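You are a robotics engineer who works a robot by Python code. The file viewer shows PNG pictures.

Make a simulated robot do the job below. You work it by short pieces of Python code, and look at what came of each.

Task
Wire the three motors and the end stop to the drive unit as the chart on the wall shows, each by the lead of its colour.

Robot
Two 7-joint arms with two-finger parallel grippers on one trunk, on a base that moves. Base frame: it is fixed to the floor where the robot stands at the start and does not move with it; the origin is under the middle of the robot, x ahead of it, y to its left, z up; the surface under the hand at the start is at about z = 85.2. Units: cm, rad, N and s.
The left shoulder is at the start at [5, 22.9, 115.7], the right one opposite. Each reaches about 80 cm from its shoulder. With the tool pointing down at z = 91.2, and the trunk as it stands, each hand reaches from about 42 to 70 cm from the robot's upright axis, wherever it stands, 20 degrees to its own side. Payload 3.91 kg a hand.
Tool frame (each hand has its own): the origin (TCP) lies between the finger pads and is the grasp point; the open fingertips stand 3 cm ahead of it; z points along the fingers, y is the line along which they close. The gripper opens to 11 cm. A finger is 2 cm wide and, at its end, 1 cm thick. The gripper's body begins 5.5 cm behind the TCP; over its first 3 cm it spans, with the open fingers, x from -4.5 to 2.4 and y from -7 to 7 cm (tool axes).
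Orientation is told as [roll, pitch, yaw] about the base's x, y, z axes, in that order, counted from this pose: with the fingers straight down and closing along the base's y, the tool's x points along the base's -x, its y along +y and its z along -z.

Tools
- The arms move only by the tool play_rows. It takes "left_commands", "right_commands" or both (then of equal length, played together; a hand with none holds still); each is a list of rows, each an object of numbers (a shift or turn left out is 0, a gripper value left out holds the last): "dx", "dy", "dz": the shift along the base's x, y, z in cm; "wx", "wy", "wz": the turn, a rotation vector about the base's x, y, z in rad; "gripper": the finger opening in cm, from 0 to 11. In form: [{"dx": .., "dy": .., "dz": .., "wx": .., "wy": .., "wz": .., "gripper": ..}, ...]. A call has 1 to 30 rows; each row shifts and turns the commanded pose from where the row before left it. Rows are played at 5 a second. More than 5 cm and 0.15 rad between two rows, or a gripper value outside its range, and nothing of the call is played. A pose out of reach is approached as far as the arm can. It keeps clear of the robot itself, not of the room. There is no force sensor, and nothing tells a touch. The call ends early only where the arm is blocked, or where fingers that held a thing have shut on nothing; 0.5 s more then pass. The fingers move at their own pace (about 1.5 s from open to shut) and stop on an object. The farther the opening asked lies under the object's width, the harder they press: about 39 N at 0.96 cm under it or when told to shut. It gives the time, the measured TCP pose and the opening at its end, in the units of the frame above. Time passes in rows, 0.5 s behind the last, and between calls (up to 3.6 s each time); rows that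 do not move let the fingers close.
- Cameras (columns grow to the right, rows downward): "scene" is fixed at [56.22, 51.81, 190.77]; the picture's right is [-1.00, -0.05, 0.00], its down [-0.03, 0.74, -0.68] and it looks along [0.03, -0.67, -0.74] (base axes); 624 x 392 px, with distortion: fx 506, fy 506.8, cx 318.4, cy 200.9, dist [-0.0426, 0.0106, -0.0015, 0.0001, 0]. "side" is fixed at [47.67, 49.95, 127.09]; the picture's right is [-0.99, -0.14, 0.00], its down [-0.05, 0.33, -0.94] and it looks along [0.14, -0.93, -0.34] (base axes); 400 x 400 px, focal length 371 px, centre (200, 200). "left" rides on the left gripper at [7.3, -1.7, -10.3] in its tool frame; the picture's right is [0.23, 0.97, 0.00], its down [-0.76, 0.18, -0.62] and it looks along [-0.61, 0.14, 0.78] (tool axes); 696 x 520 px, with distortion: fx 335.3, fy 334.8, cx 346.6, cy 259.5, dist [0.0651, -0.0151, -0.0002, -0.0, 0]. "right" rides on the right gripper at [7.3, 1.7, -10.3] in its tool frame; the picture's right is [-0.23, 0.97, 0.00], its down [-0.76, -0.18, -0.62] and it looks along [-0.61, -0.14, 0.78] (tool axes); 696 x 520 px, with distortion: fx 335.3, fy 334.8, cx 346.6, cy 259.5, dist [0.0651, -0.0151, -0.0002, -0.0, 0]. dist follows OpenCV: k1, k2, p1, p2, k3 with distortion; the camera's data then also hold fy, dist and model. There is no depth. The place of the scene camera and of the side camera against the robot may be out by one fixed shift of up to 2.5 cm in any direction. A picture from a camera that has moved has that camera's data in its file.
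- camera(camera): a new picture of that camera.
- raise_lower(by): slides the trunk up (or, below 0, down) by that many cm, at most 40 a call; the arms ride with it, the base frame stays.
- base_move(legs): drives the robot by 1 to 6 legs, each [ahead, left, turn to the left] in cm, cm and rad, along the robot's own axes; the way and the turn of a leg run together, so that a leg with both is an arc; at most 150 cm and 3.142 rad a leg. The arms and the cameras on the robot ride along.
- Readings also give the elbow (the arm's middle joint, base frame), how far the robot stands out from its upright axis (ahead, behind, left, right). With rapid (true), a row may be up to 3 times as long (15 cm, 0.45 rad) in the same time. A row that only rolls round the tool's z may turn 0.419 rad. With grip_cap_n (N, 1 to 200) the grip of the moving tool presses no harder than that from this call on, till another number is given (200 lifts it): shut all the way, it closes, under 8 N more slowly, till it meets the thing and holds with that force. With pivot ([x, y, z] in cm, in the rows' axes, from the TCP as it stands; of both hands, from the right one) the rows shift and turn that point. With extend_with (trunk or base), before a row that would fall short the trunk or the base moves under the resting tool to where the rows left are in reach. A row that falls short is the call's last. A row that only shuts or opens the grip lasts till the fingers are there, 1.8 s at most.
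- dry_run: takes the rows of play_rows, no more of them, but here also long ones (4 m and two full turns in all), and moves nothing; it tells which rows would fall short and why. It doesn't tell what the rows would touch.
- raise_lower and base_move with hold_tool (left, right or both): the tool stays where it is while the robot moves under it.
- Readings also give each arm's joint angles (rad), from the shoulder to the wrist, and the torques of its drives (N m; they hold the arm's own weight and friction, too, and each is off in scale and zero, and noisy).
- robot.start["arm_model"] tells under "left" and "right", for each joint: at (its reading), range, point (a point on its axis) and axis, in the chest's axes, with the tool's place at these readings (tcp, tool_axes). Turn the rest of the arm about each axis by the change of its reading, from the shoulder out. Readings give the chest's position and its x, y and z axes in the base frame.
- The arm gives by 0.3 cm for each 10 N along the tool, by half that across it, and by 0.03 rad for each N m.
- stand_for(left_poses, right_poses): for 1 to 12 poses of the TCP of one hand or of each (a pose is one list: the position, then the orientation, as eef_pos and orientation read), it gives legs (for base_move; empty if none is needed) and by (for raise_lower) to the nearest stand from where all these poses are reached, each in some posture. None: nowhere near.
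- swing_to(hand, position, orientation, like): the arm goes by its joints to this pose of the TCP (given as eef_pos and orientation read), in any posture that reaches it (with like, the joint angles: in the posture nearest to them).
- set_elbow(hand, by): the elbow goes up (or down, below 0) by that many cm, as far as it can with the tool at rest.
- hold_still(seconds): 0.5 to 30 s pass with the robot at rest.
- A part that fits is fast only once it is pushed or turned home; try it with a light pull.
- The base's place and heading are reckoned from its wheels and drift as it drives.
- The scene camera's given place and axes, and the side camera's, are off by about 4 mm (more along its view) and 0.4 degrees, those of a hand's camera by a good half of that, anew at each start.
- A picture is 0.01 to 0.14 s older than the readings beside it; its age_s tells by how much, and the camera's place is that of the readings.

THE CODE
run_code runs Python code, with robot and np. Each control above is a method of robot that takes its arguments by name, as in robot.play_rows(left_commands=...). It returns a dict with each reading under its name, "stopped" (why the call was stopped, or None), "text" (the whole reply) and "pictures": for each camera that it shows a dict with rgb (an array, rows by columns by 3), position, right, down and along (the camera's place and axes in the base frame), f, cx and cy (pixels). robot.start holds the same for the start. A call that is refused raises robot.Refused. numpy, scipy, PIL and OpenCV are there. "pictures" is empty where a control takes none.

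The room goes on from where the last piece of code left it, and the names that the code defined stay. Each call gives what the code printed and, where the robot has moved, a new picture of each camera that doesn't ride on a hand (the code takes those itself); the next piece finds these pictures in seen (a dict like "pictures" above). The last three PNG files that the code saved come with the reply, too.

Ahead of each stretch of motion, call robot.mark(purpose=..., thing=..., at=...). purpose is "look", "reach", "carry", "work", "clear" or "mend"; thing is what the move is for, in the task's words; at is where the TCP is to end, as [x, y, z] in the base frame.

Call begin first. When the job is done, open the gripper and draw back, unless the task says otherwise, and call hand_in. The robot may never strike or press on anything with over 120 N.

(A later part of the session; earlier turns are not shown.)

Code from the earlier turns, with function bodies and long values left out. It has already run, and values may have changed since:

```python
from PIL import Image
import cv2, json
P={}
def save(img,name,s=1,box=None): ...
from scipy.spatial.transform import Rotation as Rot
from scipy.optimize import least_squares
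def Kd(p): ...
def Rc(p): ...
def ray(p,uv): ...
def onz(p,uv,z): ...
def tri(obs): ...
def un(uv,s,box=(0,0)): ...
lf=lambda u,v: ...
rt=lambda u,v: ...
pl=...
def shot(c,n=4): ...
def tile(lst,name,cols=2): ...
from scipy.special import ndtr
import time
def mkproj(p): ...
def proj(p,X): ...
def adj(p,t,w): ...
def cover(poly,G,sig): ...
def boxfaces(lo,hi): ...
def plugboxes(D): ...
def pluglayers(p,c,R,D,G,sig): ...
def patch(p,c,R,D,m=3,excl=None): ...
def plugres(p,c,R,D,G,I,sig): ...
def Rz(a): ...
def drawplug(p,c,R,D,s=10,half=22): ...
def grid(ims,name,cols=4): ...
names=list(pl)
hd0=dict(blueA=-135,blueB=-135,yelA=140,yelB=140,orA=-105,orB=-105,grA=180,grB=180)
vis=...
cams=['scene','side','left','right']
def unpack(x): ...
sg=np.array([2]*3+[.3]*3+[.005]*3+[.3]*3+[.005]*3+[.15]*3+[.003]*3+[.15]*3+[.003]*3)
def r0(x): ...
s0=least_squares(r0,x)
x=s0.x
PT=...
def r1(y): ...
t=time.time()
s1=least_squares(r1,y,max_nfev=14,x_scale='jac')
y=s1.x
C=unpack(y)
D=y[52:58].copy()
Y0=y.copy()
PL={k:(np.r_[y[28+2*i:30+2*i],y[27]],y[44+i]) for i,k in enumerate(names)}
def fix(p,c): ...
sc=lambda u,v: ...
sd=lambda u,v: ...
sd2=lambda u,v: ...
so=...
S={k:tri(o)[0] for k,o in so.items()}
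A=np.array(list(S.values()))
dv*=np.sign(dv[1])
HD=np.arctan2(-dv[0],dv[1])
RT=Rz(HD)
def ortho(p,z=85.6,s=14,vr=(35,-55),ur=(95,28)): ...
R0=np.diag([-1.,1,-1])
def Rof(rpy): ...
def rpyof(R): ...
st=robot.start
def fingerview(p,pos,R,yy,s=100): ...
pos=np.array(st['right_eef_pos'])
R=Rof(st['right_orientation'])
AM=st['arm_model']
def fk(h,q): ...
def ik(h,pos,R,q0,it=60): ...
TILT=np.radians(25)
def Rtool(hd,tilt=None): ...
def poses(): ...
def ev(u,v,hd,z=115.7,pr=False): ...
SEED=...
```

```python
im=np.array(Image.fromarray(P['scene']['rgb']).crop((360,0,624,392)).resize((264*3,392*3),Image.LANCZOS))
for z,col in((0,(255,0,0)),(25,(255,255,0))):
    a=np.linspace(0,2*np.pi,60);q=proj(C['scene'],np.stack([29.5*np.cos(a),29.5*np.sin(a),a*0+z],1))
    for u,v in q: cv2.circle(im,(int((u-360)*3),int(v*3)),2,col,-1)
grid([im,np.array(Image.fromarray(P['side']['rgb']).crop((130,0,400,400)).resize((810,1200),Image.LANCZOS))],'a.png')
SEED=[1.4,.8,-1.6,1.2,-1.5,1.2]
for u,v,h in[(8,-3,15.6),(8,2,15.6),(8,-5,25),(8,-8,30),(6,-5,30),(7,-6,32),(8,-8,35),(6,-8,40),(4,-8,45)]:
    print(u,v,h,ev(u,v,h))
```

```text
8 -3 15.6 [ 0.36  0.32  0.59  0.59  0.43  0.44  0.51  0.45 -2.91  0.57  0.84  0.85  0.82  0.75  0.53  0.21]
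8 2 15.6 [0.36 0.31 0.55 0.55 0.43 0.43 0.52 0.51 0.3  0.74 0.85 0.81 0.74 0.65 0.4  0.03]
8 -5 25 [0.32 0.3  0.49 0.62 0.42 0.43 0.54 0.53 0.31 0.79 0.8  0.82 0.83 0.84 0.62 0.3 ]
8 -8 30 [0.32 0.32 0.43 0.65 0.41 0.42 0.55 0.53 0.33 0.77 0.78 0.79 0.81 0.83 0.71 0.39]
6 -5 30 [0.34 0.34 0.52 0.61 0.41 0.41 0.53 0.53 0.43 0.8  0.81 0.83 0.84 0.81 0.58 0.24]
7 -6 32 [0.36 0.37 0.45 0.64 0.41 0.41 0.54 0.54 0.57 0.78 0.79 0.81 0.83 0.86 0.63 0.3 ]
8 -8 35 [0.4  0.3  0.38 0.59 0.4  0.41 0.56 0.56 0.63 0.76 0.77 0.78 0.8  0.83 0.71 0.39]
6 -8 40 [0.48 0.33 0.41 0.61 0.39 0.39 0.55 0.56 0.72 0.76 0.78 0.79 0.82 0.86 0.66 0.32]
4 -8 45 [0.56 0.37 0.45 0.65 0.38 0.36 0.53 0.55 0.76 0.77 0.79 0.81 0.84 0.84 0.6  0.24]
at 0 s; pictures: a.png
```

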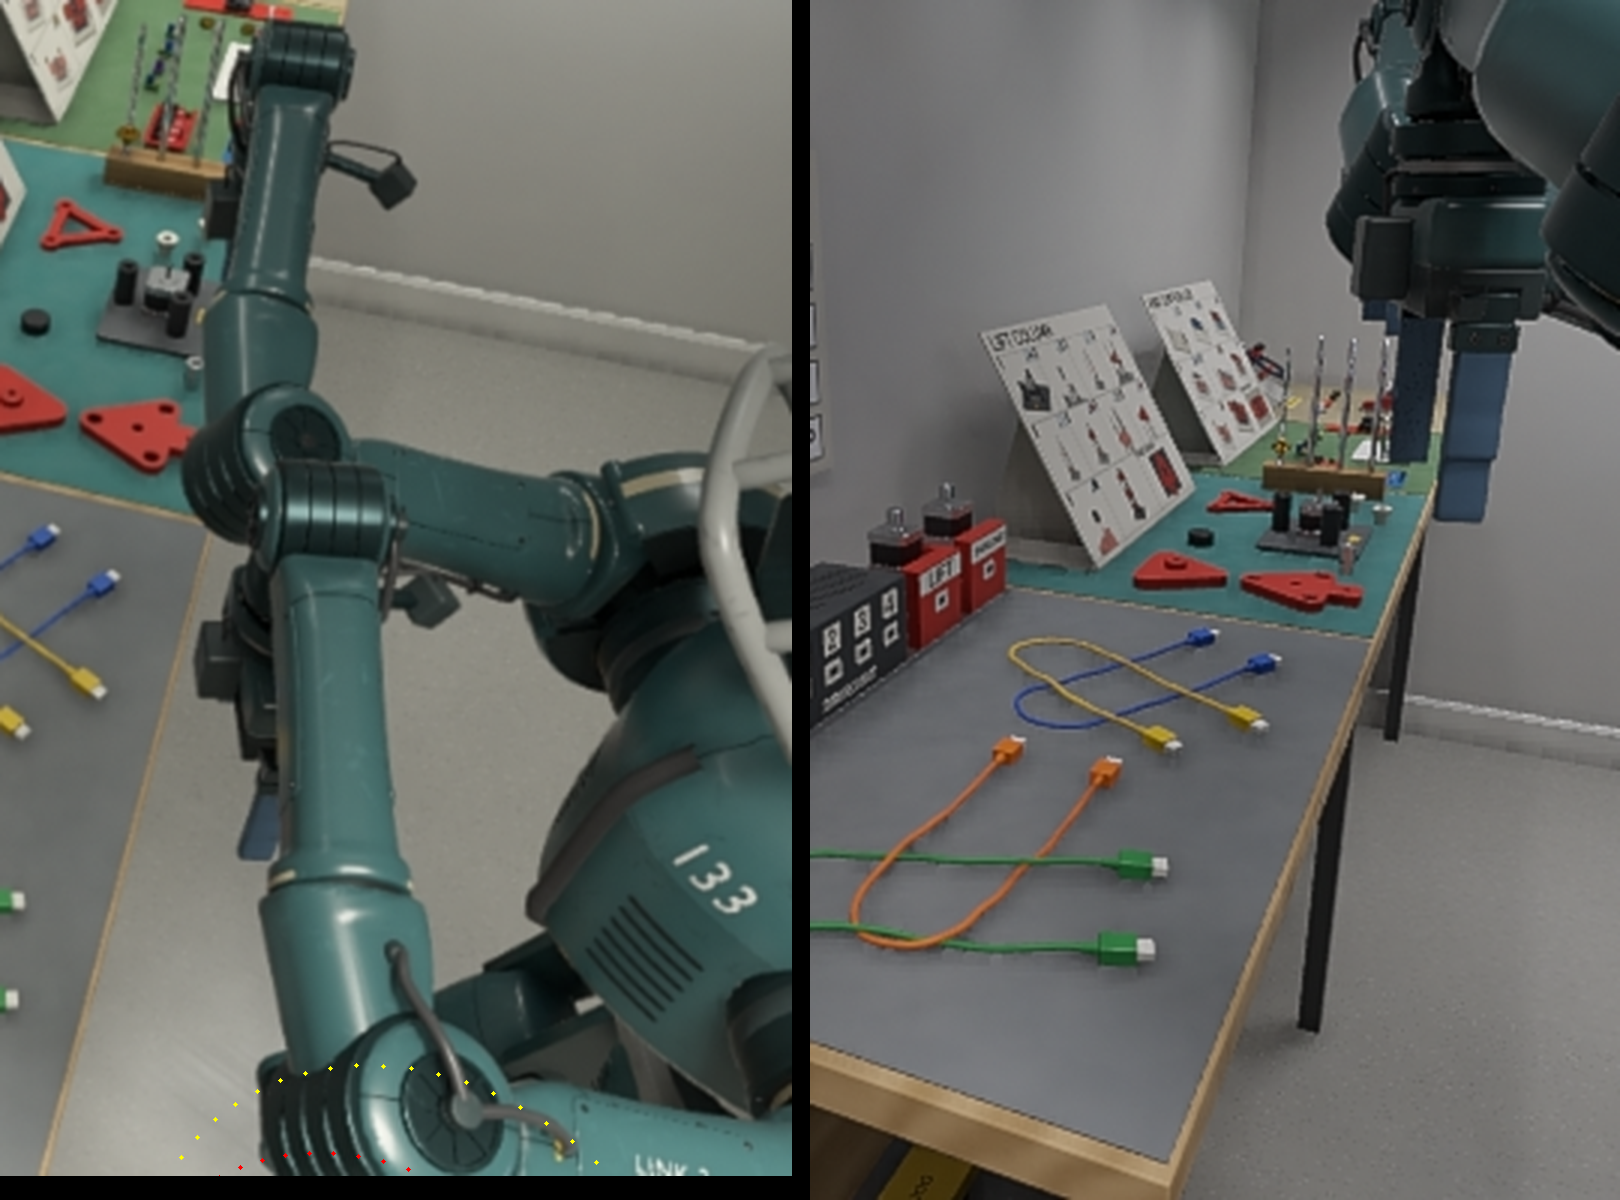

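```python
LAST=dict(robot.start)
def keep(r,h='right'):
    global LAST
    LAST=r
    print('t',r['time'],'stop',r['stopped'],h,r[h+'_eef_pos'],np.array(r[h+'_eef_pos'])@RT,r[h+'_orientation'],'open',r[h+'_opening'],'\n q',r[h+'_joint angles'],'tau',r[h+'_joint torques'],'chest',r['chest position'],'elbow',np.array(r[h+'_elbow'])@RT)
    return r
def cur(h='right'): return np.array(LAST[h+'_eef_pos']),Rof(LAST[h+'_orientation'])
th=np.radians(38)+HD;tg=(RT@[6,-7,0])[:2]
V=np.array([[np.sin(th),-(1-np.cos(th))],[1-np.cos(th),np.sin(th)]])/th;al=np.linalg.solve(V,tg);print(al,th)
Rg=Rtool(PL['orA'][1]);hov=PL['orA'][0]-Rg[:,2]*3+[0,0,14]
robot.mark(purpose='reach',thing='orange lead',at=hov.tolist())
r=keep(robot.base_move(legs=[[float(al[0]),float(al[1]),float(th)]]));print(r['text'])
def mkrows(Ps,Rs,g=None):
    rows=[]
    for i in range(1,len(Ps)):
        d=Ps[i]-Ps[i-1];w=Rot.from_matrix(Rs[i]@Rs[i-1].T).as_rotvec()
        row=dict(zip(['dx','dy','dz','wx','wy','wz'],map(float,np.r_[d,w])))
        if g is not None: row['gripper']=float(g if np.isscalar(g) else g[i-1])
        rows.append(row)
    return rows
def ease(n):
    t=np.linspace(0,1,n+1);return .35*t+.65*(3*t*t-2*t**3)
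def line(p0,R0_,p1,R1,n):
    w=Rot.from_matrix(R1@R0_.T).as_rotvec();s=ease(n)
    return [p0+(p1-p0)*a for a in s],[Rot.from_rotvec(w*a).as_matrix()@R0_ for a in s]
p,R=cur('left');pL=p+Rz(th)@[3,26,0]
rowsL=mkrows(*line(p,R,pL,Rz(.7)@R,9))
print(robot.dry_run(left_commands=rowsL)['text'])
```

```text
[ 2.21 -9.01] 0.3905511945697755
t 1.7 stop None right [50.28, -40.13, 119.13] [ 59.23 -25.11 119.13] [-0.001, -0.001, 0.394] open 10.99 
 q [1.88, -0.168, 1.134, 1.775, 1.143, 1.958, 1.379] tau [12.2, -1.38, -4.85, -1.95, -0.01, -0.1, -0.09] chest [3.85, -8.47, 115.68] elbow [ 45.12  -1.38 126.02]
time: 1.7
left_eef_pos: [38.19, -0.49, 115.69]
left_orientation: [-0.001, 0.0, 0.393]
left_opening: 11.0
left_joint angles: [1.901, 0.072, -1.312, 1.6, -1.222, 1.827, -1.525]
left_joint torques: [13.13, 1.76, 6.25, -1.27, -0.02, 0.03, 0.09]
left_elbow: [27.01, 26.08, 126.39]
right_eef_pos: [50.28, -40.13, 119.13]
right_orientation: [-0.001, -0.001, 0.394]
right_opening: 10.99
right_joint angles: [1.88, -0.168, 1.134, 1.775, 1.143, 1.958, 1.379]
right_joint torques: [12.2, -1.38, -4.85, -1.95, -0.01, -0.1, -0.09]
right_elbow: [43.08, -13.48, 126.02]
trunk travel left (down, up): [-37.7, 12.6]
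robot x, y, heading: [4.04, -8.54, 0.393]
stands out: [40.9, 29.5, 29.5, 53.8]
chest position: [3.85, -8.47, 115.68]
chest axes: [[0.9241, 0.3821, 0.0002], [-0.3821, 0.9241, -0.0003], [-0.0003, 0.0002, 1.0]]
every row is in reach
at 2 s; pictures: scene, side
```

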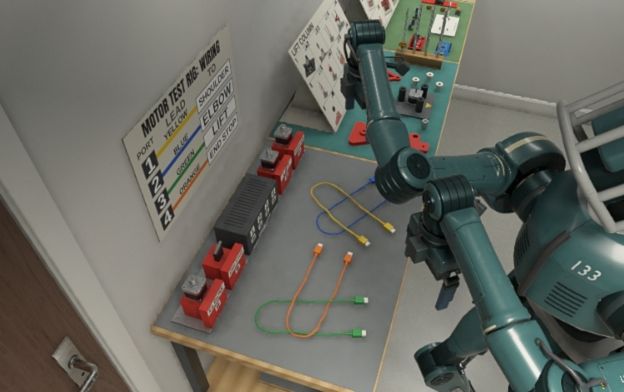

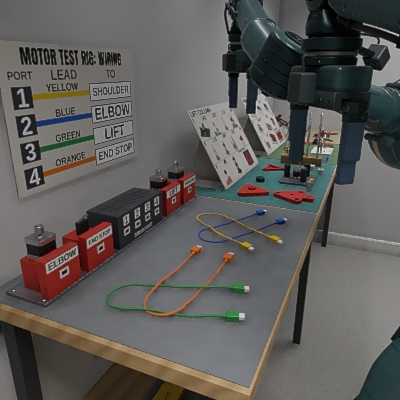

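```python
VW={}
def view(name,c='right',n=3):
    p,_=shot(c,n);p['tcp'],p['Rt']=cur(c);p['open']=LAST[c+'_opening'];p['q']=np.array(LAST[c+'_joint angles']);VW[name]=p;return p
view('r1');view('l1','left')
save(VW['r1']['rgb'],'a.png',2);save(VW['l1']['rgb'],'b.png',2)
print((VW['r1']['position']-VW['r1']['tcp'])@VW['r1']['Rt'])
robot.mark(purpose='clear',thing='left hand out of the way of the leads',at=pL.tolist())
r=keep(robot.play_rows(left_commands=rowsL,right_commands=[{'gripper':4.0}]*len(rowsL)),'left');print(r['pictures'].keys())
```

```text
[  7.34   1.65 -10.3 ]
t 3.9 stop None left [31.14, 24.46, 115.46] [ 23.4   31.94 115.46] [-0.001, 0.001, 1.097] open 11.0 
 q [2.018, 0.871, -1.478, 1.936, -1.131, 1.859, -1.295] tau [11.38, -1.63, 5.96, -1.68, -0.09, -0.05, 0.12] chest [3.89, -8.5, 115.68] elbow [ -2.7   43.3  125.29]
dict_keys([])
at 4 s; pictures: scene, side, a.png, b.png
```

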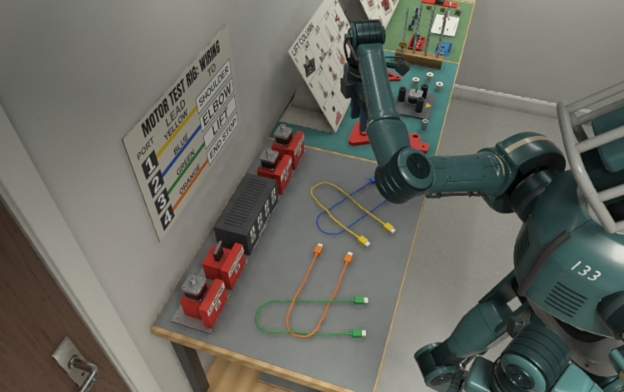

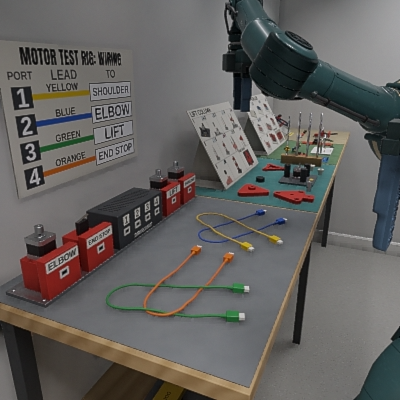

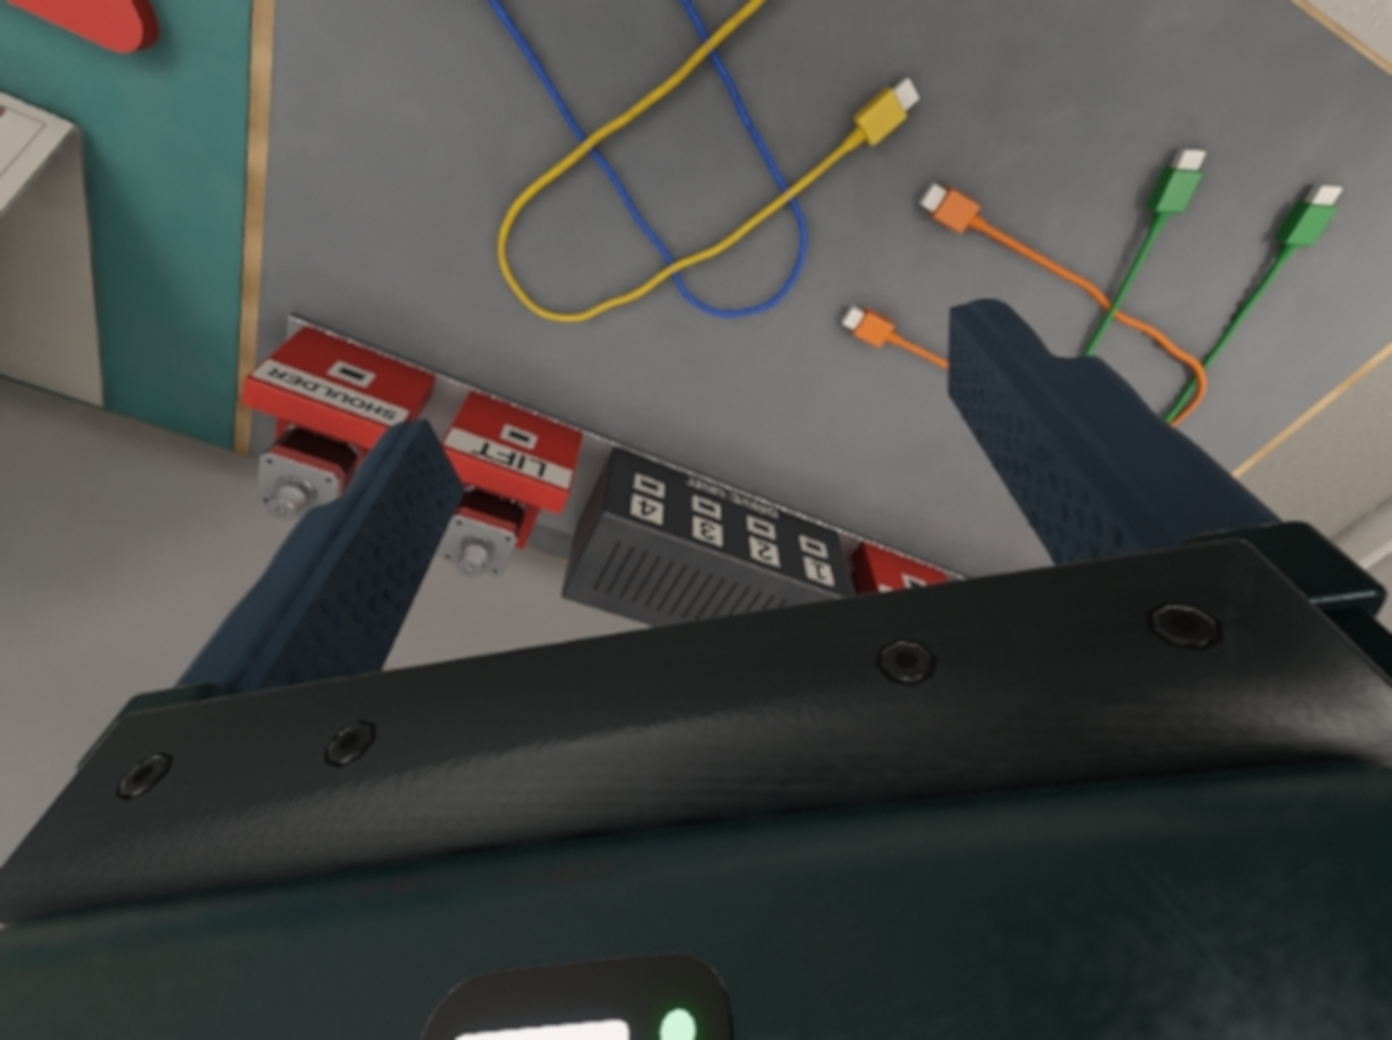

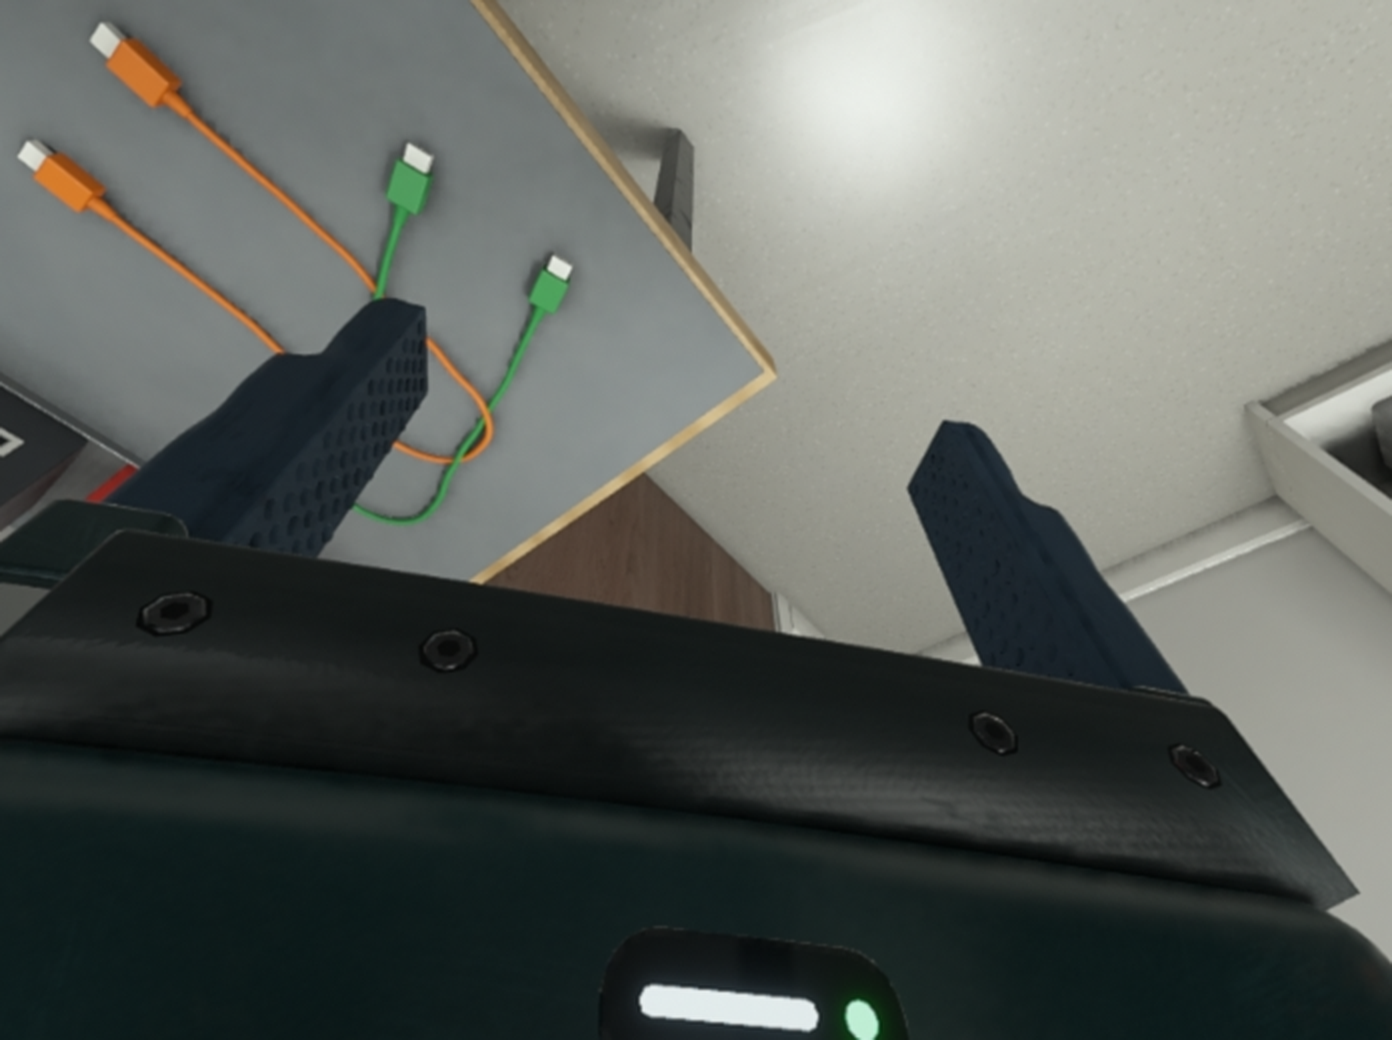

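```python
view('r2');print((VW['r2']['position']-VW['r2']['tcp'])@VW['r2']['Rt'],VW['r2']['position'],VW['r1']['position'],VW['r2']['tcp'],VW['r1']['tcp'],VW['r2']['open'])
def ikw(p,R,q0,h='right'):
    b=np.array(LAST['chest position']);Rb=np.array(LAST['chest axes']).T
    return ik(h,(p-b)@Rb,Rb.T@R,q0)
q,e,m,el=ikw(hov,Rg,[1.65,.5,-2.04,1.35,-1.5,1.6,-.23]);print(q,e,m)
robot.mark(purpose='reach',thing='orange lead',at=hov.tolist())
try:
    r=keep(robot.swing_to(hand='right',position=hov.tolist(),orientation=rpyof(Rg).tolist(),like=q.tolist()))
    p=view('r3');save(p['rgb'],'b.png',2)
except robot.Refused as ex: print('refused',ex)
save(VW['r2']['rgb'],'a.png',2)
```

```text
[  7.37   1.68 -10.36] [ 42.8  -41.34 129.3 ] [ 42.86 -41.42 129.42] [ 50.26 -40.06 118.95] [ 50.28 -40.13 119.13] 4.02
[ 2.09  0.87 -2.19  1.61 -1.37  1.78 -0.29] 3.256115871121665e-14 0.22931740972001924
t 10.9 stop None right [58.93, -25.46, 102.48] [ 63.61  -8.65 102.48] [0.0, -0.433, -1.85] open 4.02 
 q [2.112, 0.859, -2.227, 1.611, -1.356, 1.756, -0.298] tau [12.0, -3.63, 5.56, -1.7, -0.18, 0.35, -0.05] chest [3.91, -8.59, 115.87] elbow [ 53.1  -28.1  125.94]
at 11 s; pictures: scene, side, b.png, a.png
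```

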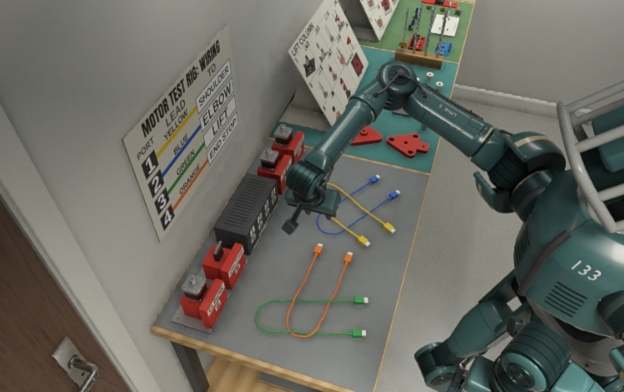

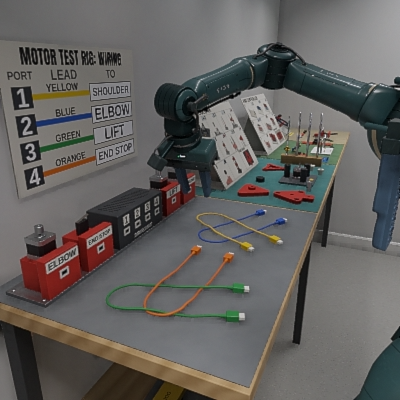

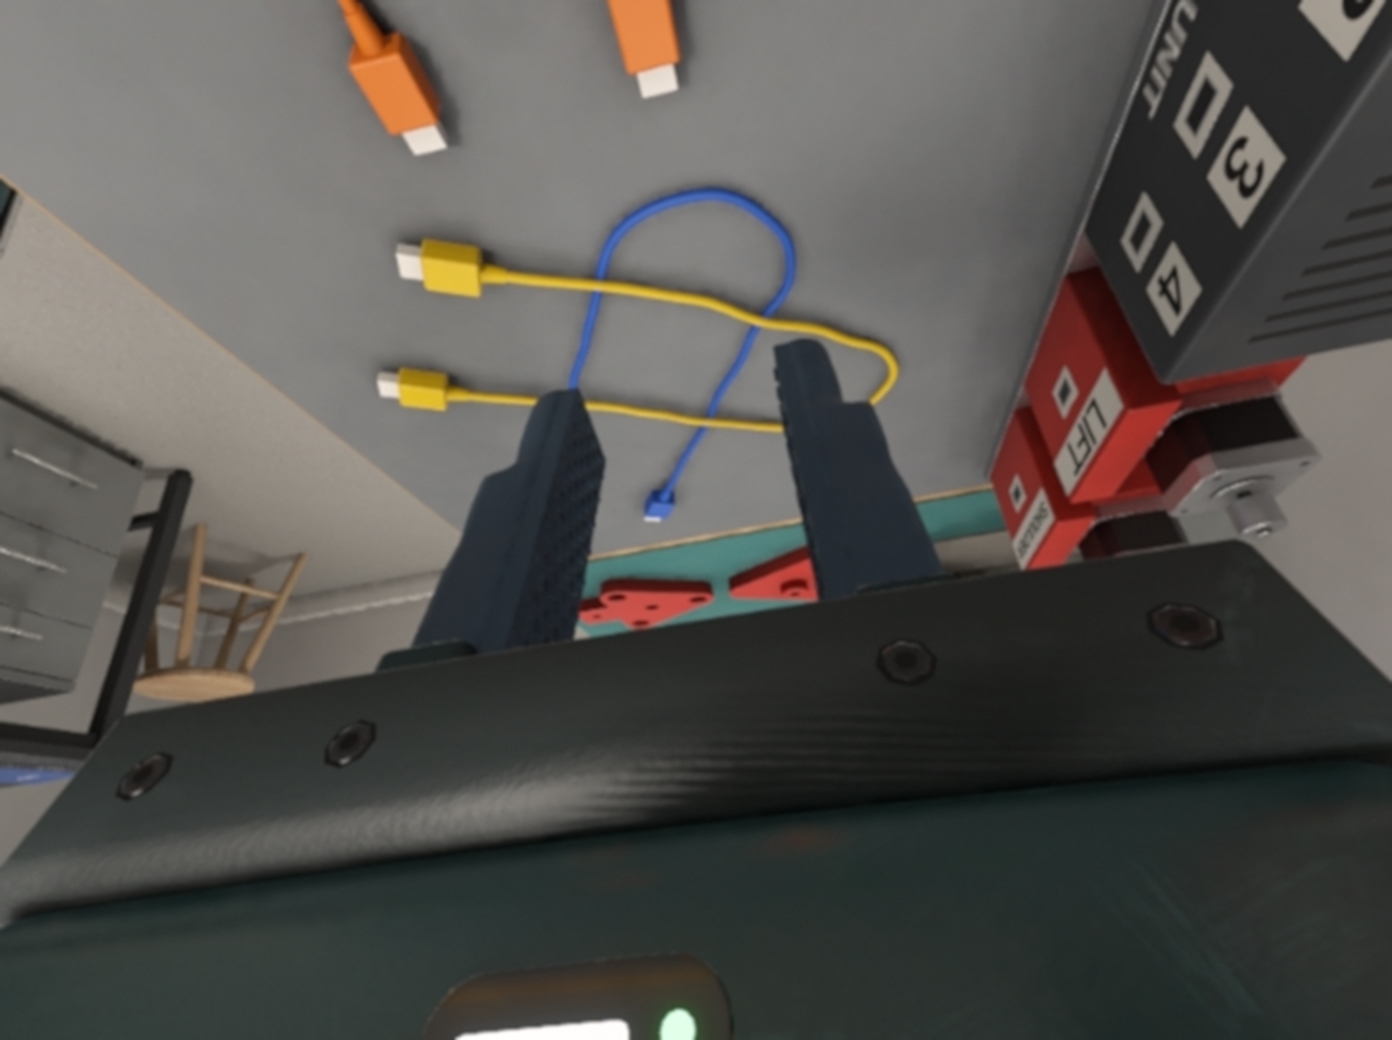

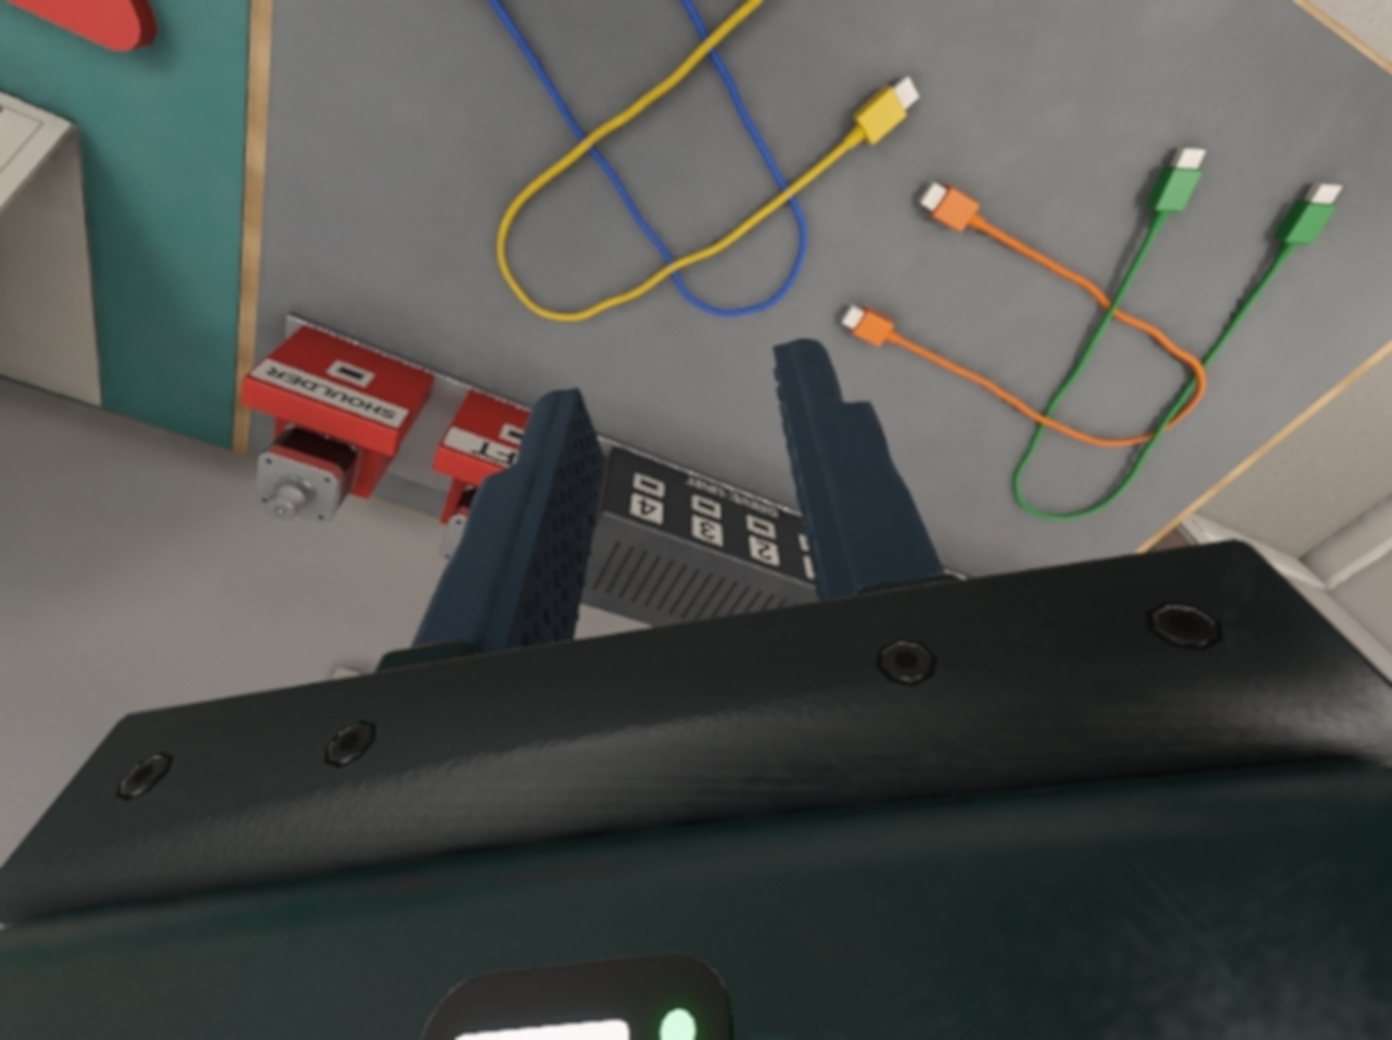

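```python
CMD=[hov.copy(),Rg.copy()]
def play(Ps,Rs,g=None,**kw):
    rows=mkrows(Ps,Rs,g)
    for i in range(0,len(rows),30):
        r=robot.play_rows(right_commands=rows[i:i+30],**kw)
        if r['stopped']: print(r['text']);break
    keep(r);CMD[0]=Ps[-1].copy();CMD[1]=Rs[-1].copy()
    p,R=cur();print(' err(table)',(p-CMD[0])@RT,np.degrees(Rot.from_matrix(R@CMD[1].T).as_rotvec())@RT)
    return r
def go(p,R=None,n=None,g=None,**kw):
    R=CMD[1] if R is None else R
    if n is None: n=int(max(2,np.ceil(np.linalg.norm(p-CMD[0])/2.5),np.ceil(Rot.from_matrix(R@CMD[1].T).magnitude()/.1)))
    return play(*line(CMD[0],CMD[1],p,R,n),g,**kw)
gp=PL['orA'][0]-Rg[:,2]*3;pre=gp+[0,0,3.0]-Rg[:,2]*.5
robot.mark(purpose='reach',thing='orange lead',at=gp.tolist())
go(pre,g=3.5)
p=view('r4');save(p['rgb'],'a.png',2)
def br(i,k=2.2): return np.clip(i*k,0,255).astype(np.uint8)
tile([(br(P['right']['rgb']),(190,200,250,260),8),(br(VW['r1']['rgb']),(455,143,515,203),8),(br(VW['r3']['rgb']),(260,183,320,243),8),(br(VW['r2']['rgb']),(370,160,430,220),8),(br(VW['r1']['rgb']),(190,200,250,260),8),(br(P['left']['rgb']),(446,200,506,260),8)],'b.png',3)
```

```text
t 12.4 stop None right [59.04, -25.24, 91.89] [63.66 -8.41 91.89] [0.0, -0.435, -1.852] open 3.48 
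 q [1.866, 0.846, -2.217, 1.588, -1.477, 1.578, -0.241] tau [13.1, -2.25, 5.05, -1.41, -0.13, 0.31, 0.07] chest [3.87, -8.48, 115.66] elbow [ 54.36 -26.58 121.  ]
 err(table) [ 0.08 -0.07  0.01] [ 0.08 -0.    0.04]
at 12 s; pictures: scene, side, a.png, b.png
```

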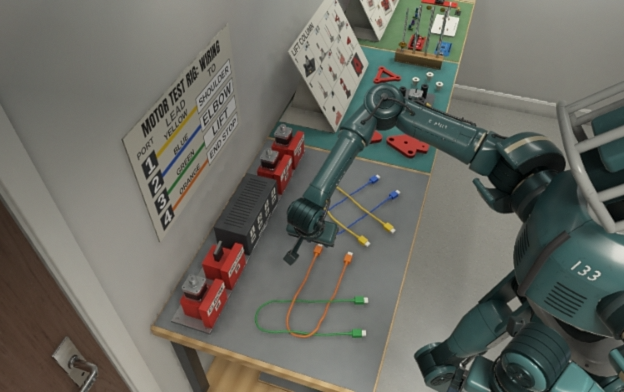

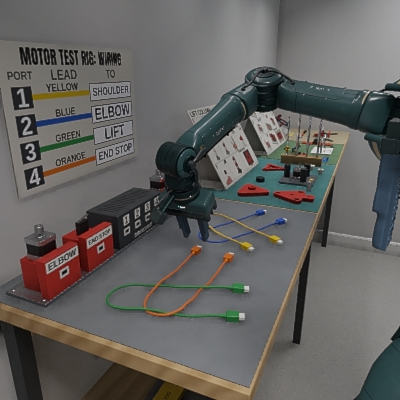

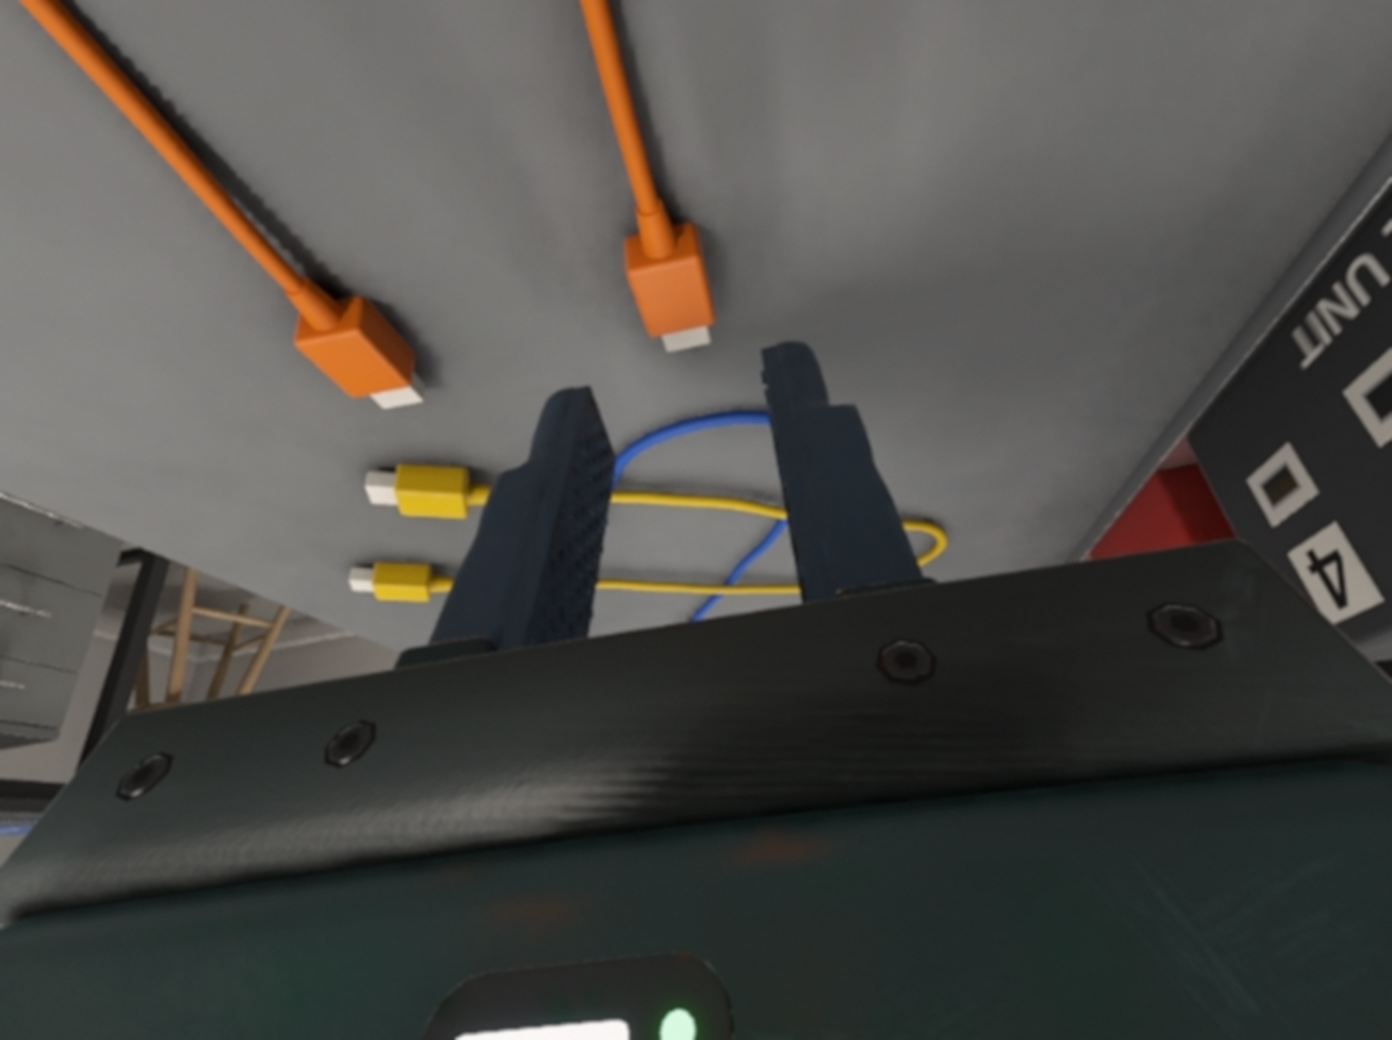

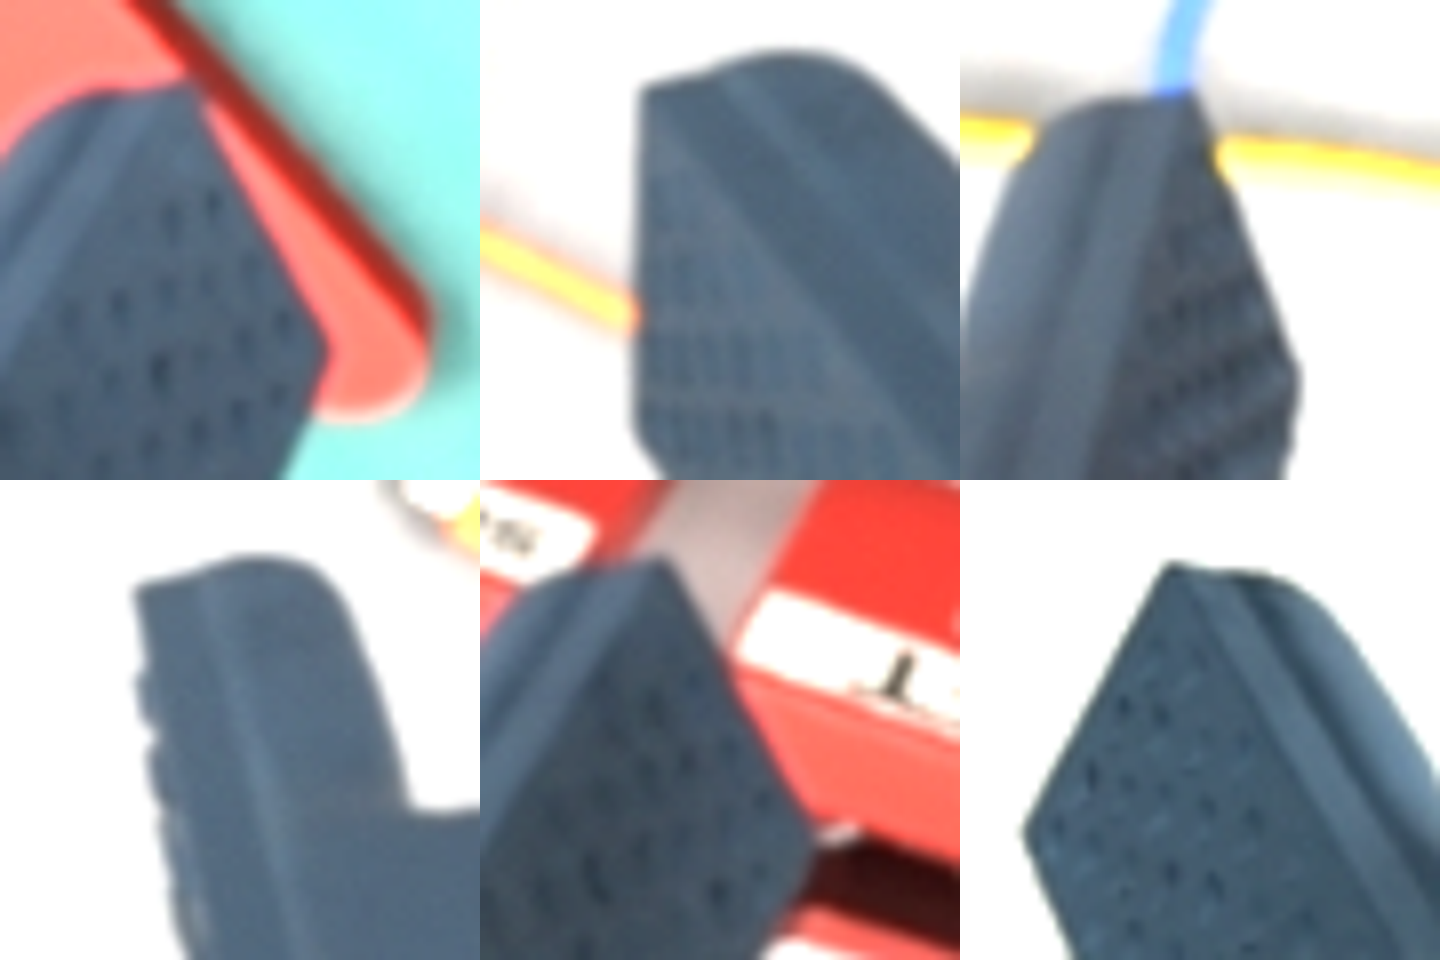

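```python
FO=[(11,-1,1,un((185,72),8,(190,200))),(11,-1,-1,un((336,355),8,(190,200))),(11,1,1,un((157,86),8,(455,143))),(11,1,-1,un((151,432),8,(455,143))),(4.02,-1,1,un((235,88),8,(260,183))),(4.02,-1,-1,un((343,380),8,(260,183))),(4.02,1,1,un((131,107),8,(370,160)))]
P['right']['tcp']=np.array(st['right_eef_pos']);P['right']['Rt']=Rof(st['right_orientation']);VW['r0']=P['right']
vs=['r0','r1','r2','r3','r4']
for k in vs: p=VW[k];print(k,(p['position']-p['tcp'])@p['Rt'],np.degrees(Rot.from_matrix(p['Rt'].T@Rc(p)).as_rotvec()))
Rm0=Rot.from_matrix([VW[k]['Rt'].T@Rc(VW[k]) for k in vs]).mean().as_matrix();tm0=np.mean([(VW[k]['position']-VW[k]['tcp'])@VW[k]['Rt'] for k in vs],0)
def setcam(p,t,R):
    q=dict(p);q['position']=t;q['right'],q['down'],q['along']=R.T;return q
def rf(x):
    c=setcam(VW['r1'],tm0+x[:3],Rot.from_rotvec(x[3:6]).as_matrix()@Rm0)
    return np.r_[x[:3]/.25,x[3:6]/.004,(x[6]-1)/.05,(x[7]-3)/.15,x[8]/.1,np.ravel([proj(c,[b*x[6],a*(o/2+x[8]),x[7]])[0]-uv for o,a,b,uv in FO])/.4]
s=least_squares(rf,np.r_[np.zeros(6),1,3,0]);np.set_printoptions(precision=3);print(tm0,s.x,s.fun)
tile([(VW['r3']['rgb'],(570,18,640,88),9),(VW['r4']['rgb'],(606,208,676,278),9),(VW['r4']['rgb'],(295,100,375,180),8),(VW['r1']['rgb'],(155,168,195,208),16)],'a.png')
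```

```text
r0 [  7.26   1.53 -10.28] [-27.44 -34.53  98.74]
r1 [  7.34   1.65 -10.3 ] [-27.3  -34.49  98.85]
r2 [  7.37   1.68 -10.36] [-27.41 -34.49  98.75]
r3 [  7.22   1.87 -10.31] [-27.38 -34.51  98.77]
r4 [  7.21   1.73 -10.29] [-27.51 -34.62  98.74]
[  7.279   1.692 -10.308] [-0.27   0.115  0.198 -0.001 -0.    -0.006  0.964  2.929  0.084] [-1.078  0.46   0.794 -0.258 -0.008 -1.379 -0.711 -0.476  0.844 -0.014  0.935  0.903 -0.607  0.164  0.078  0.182 -0.022 -0.62  -0.411 -0.021  0.351 -0.47
 -0.306]
at 12 s; pictures: a.png
```

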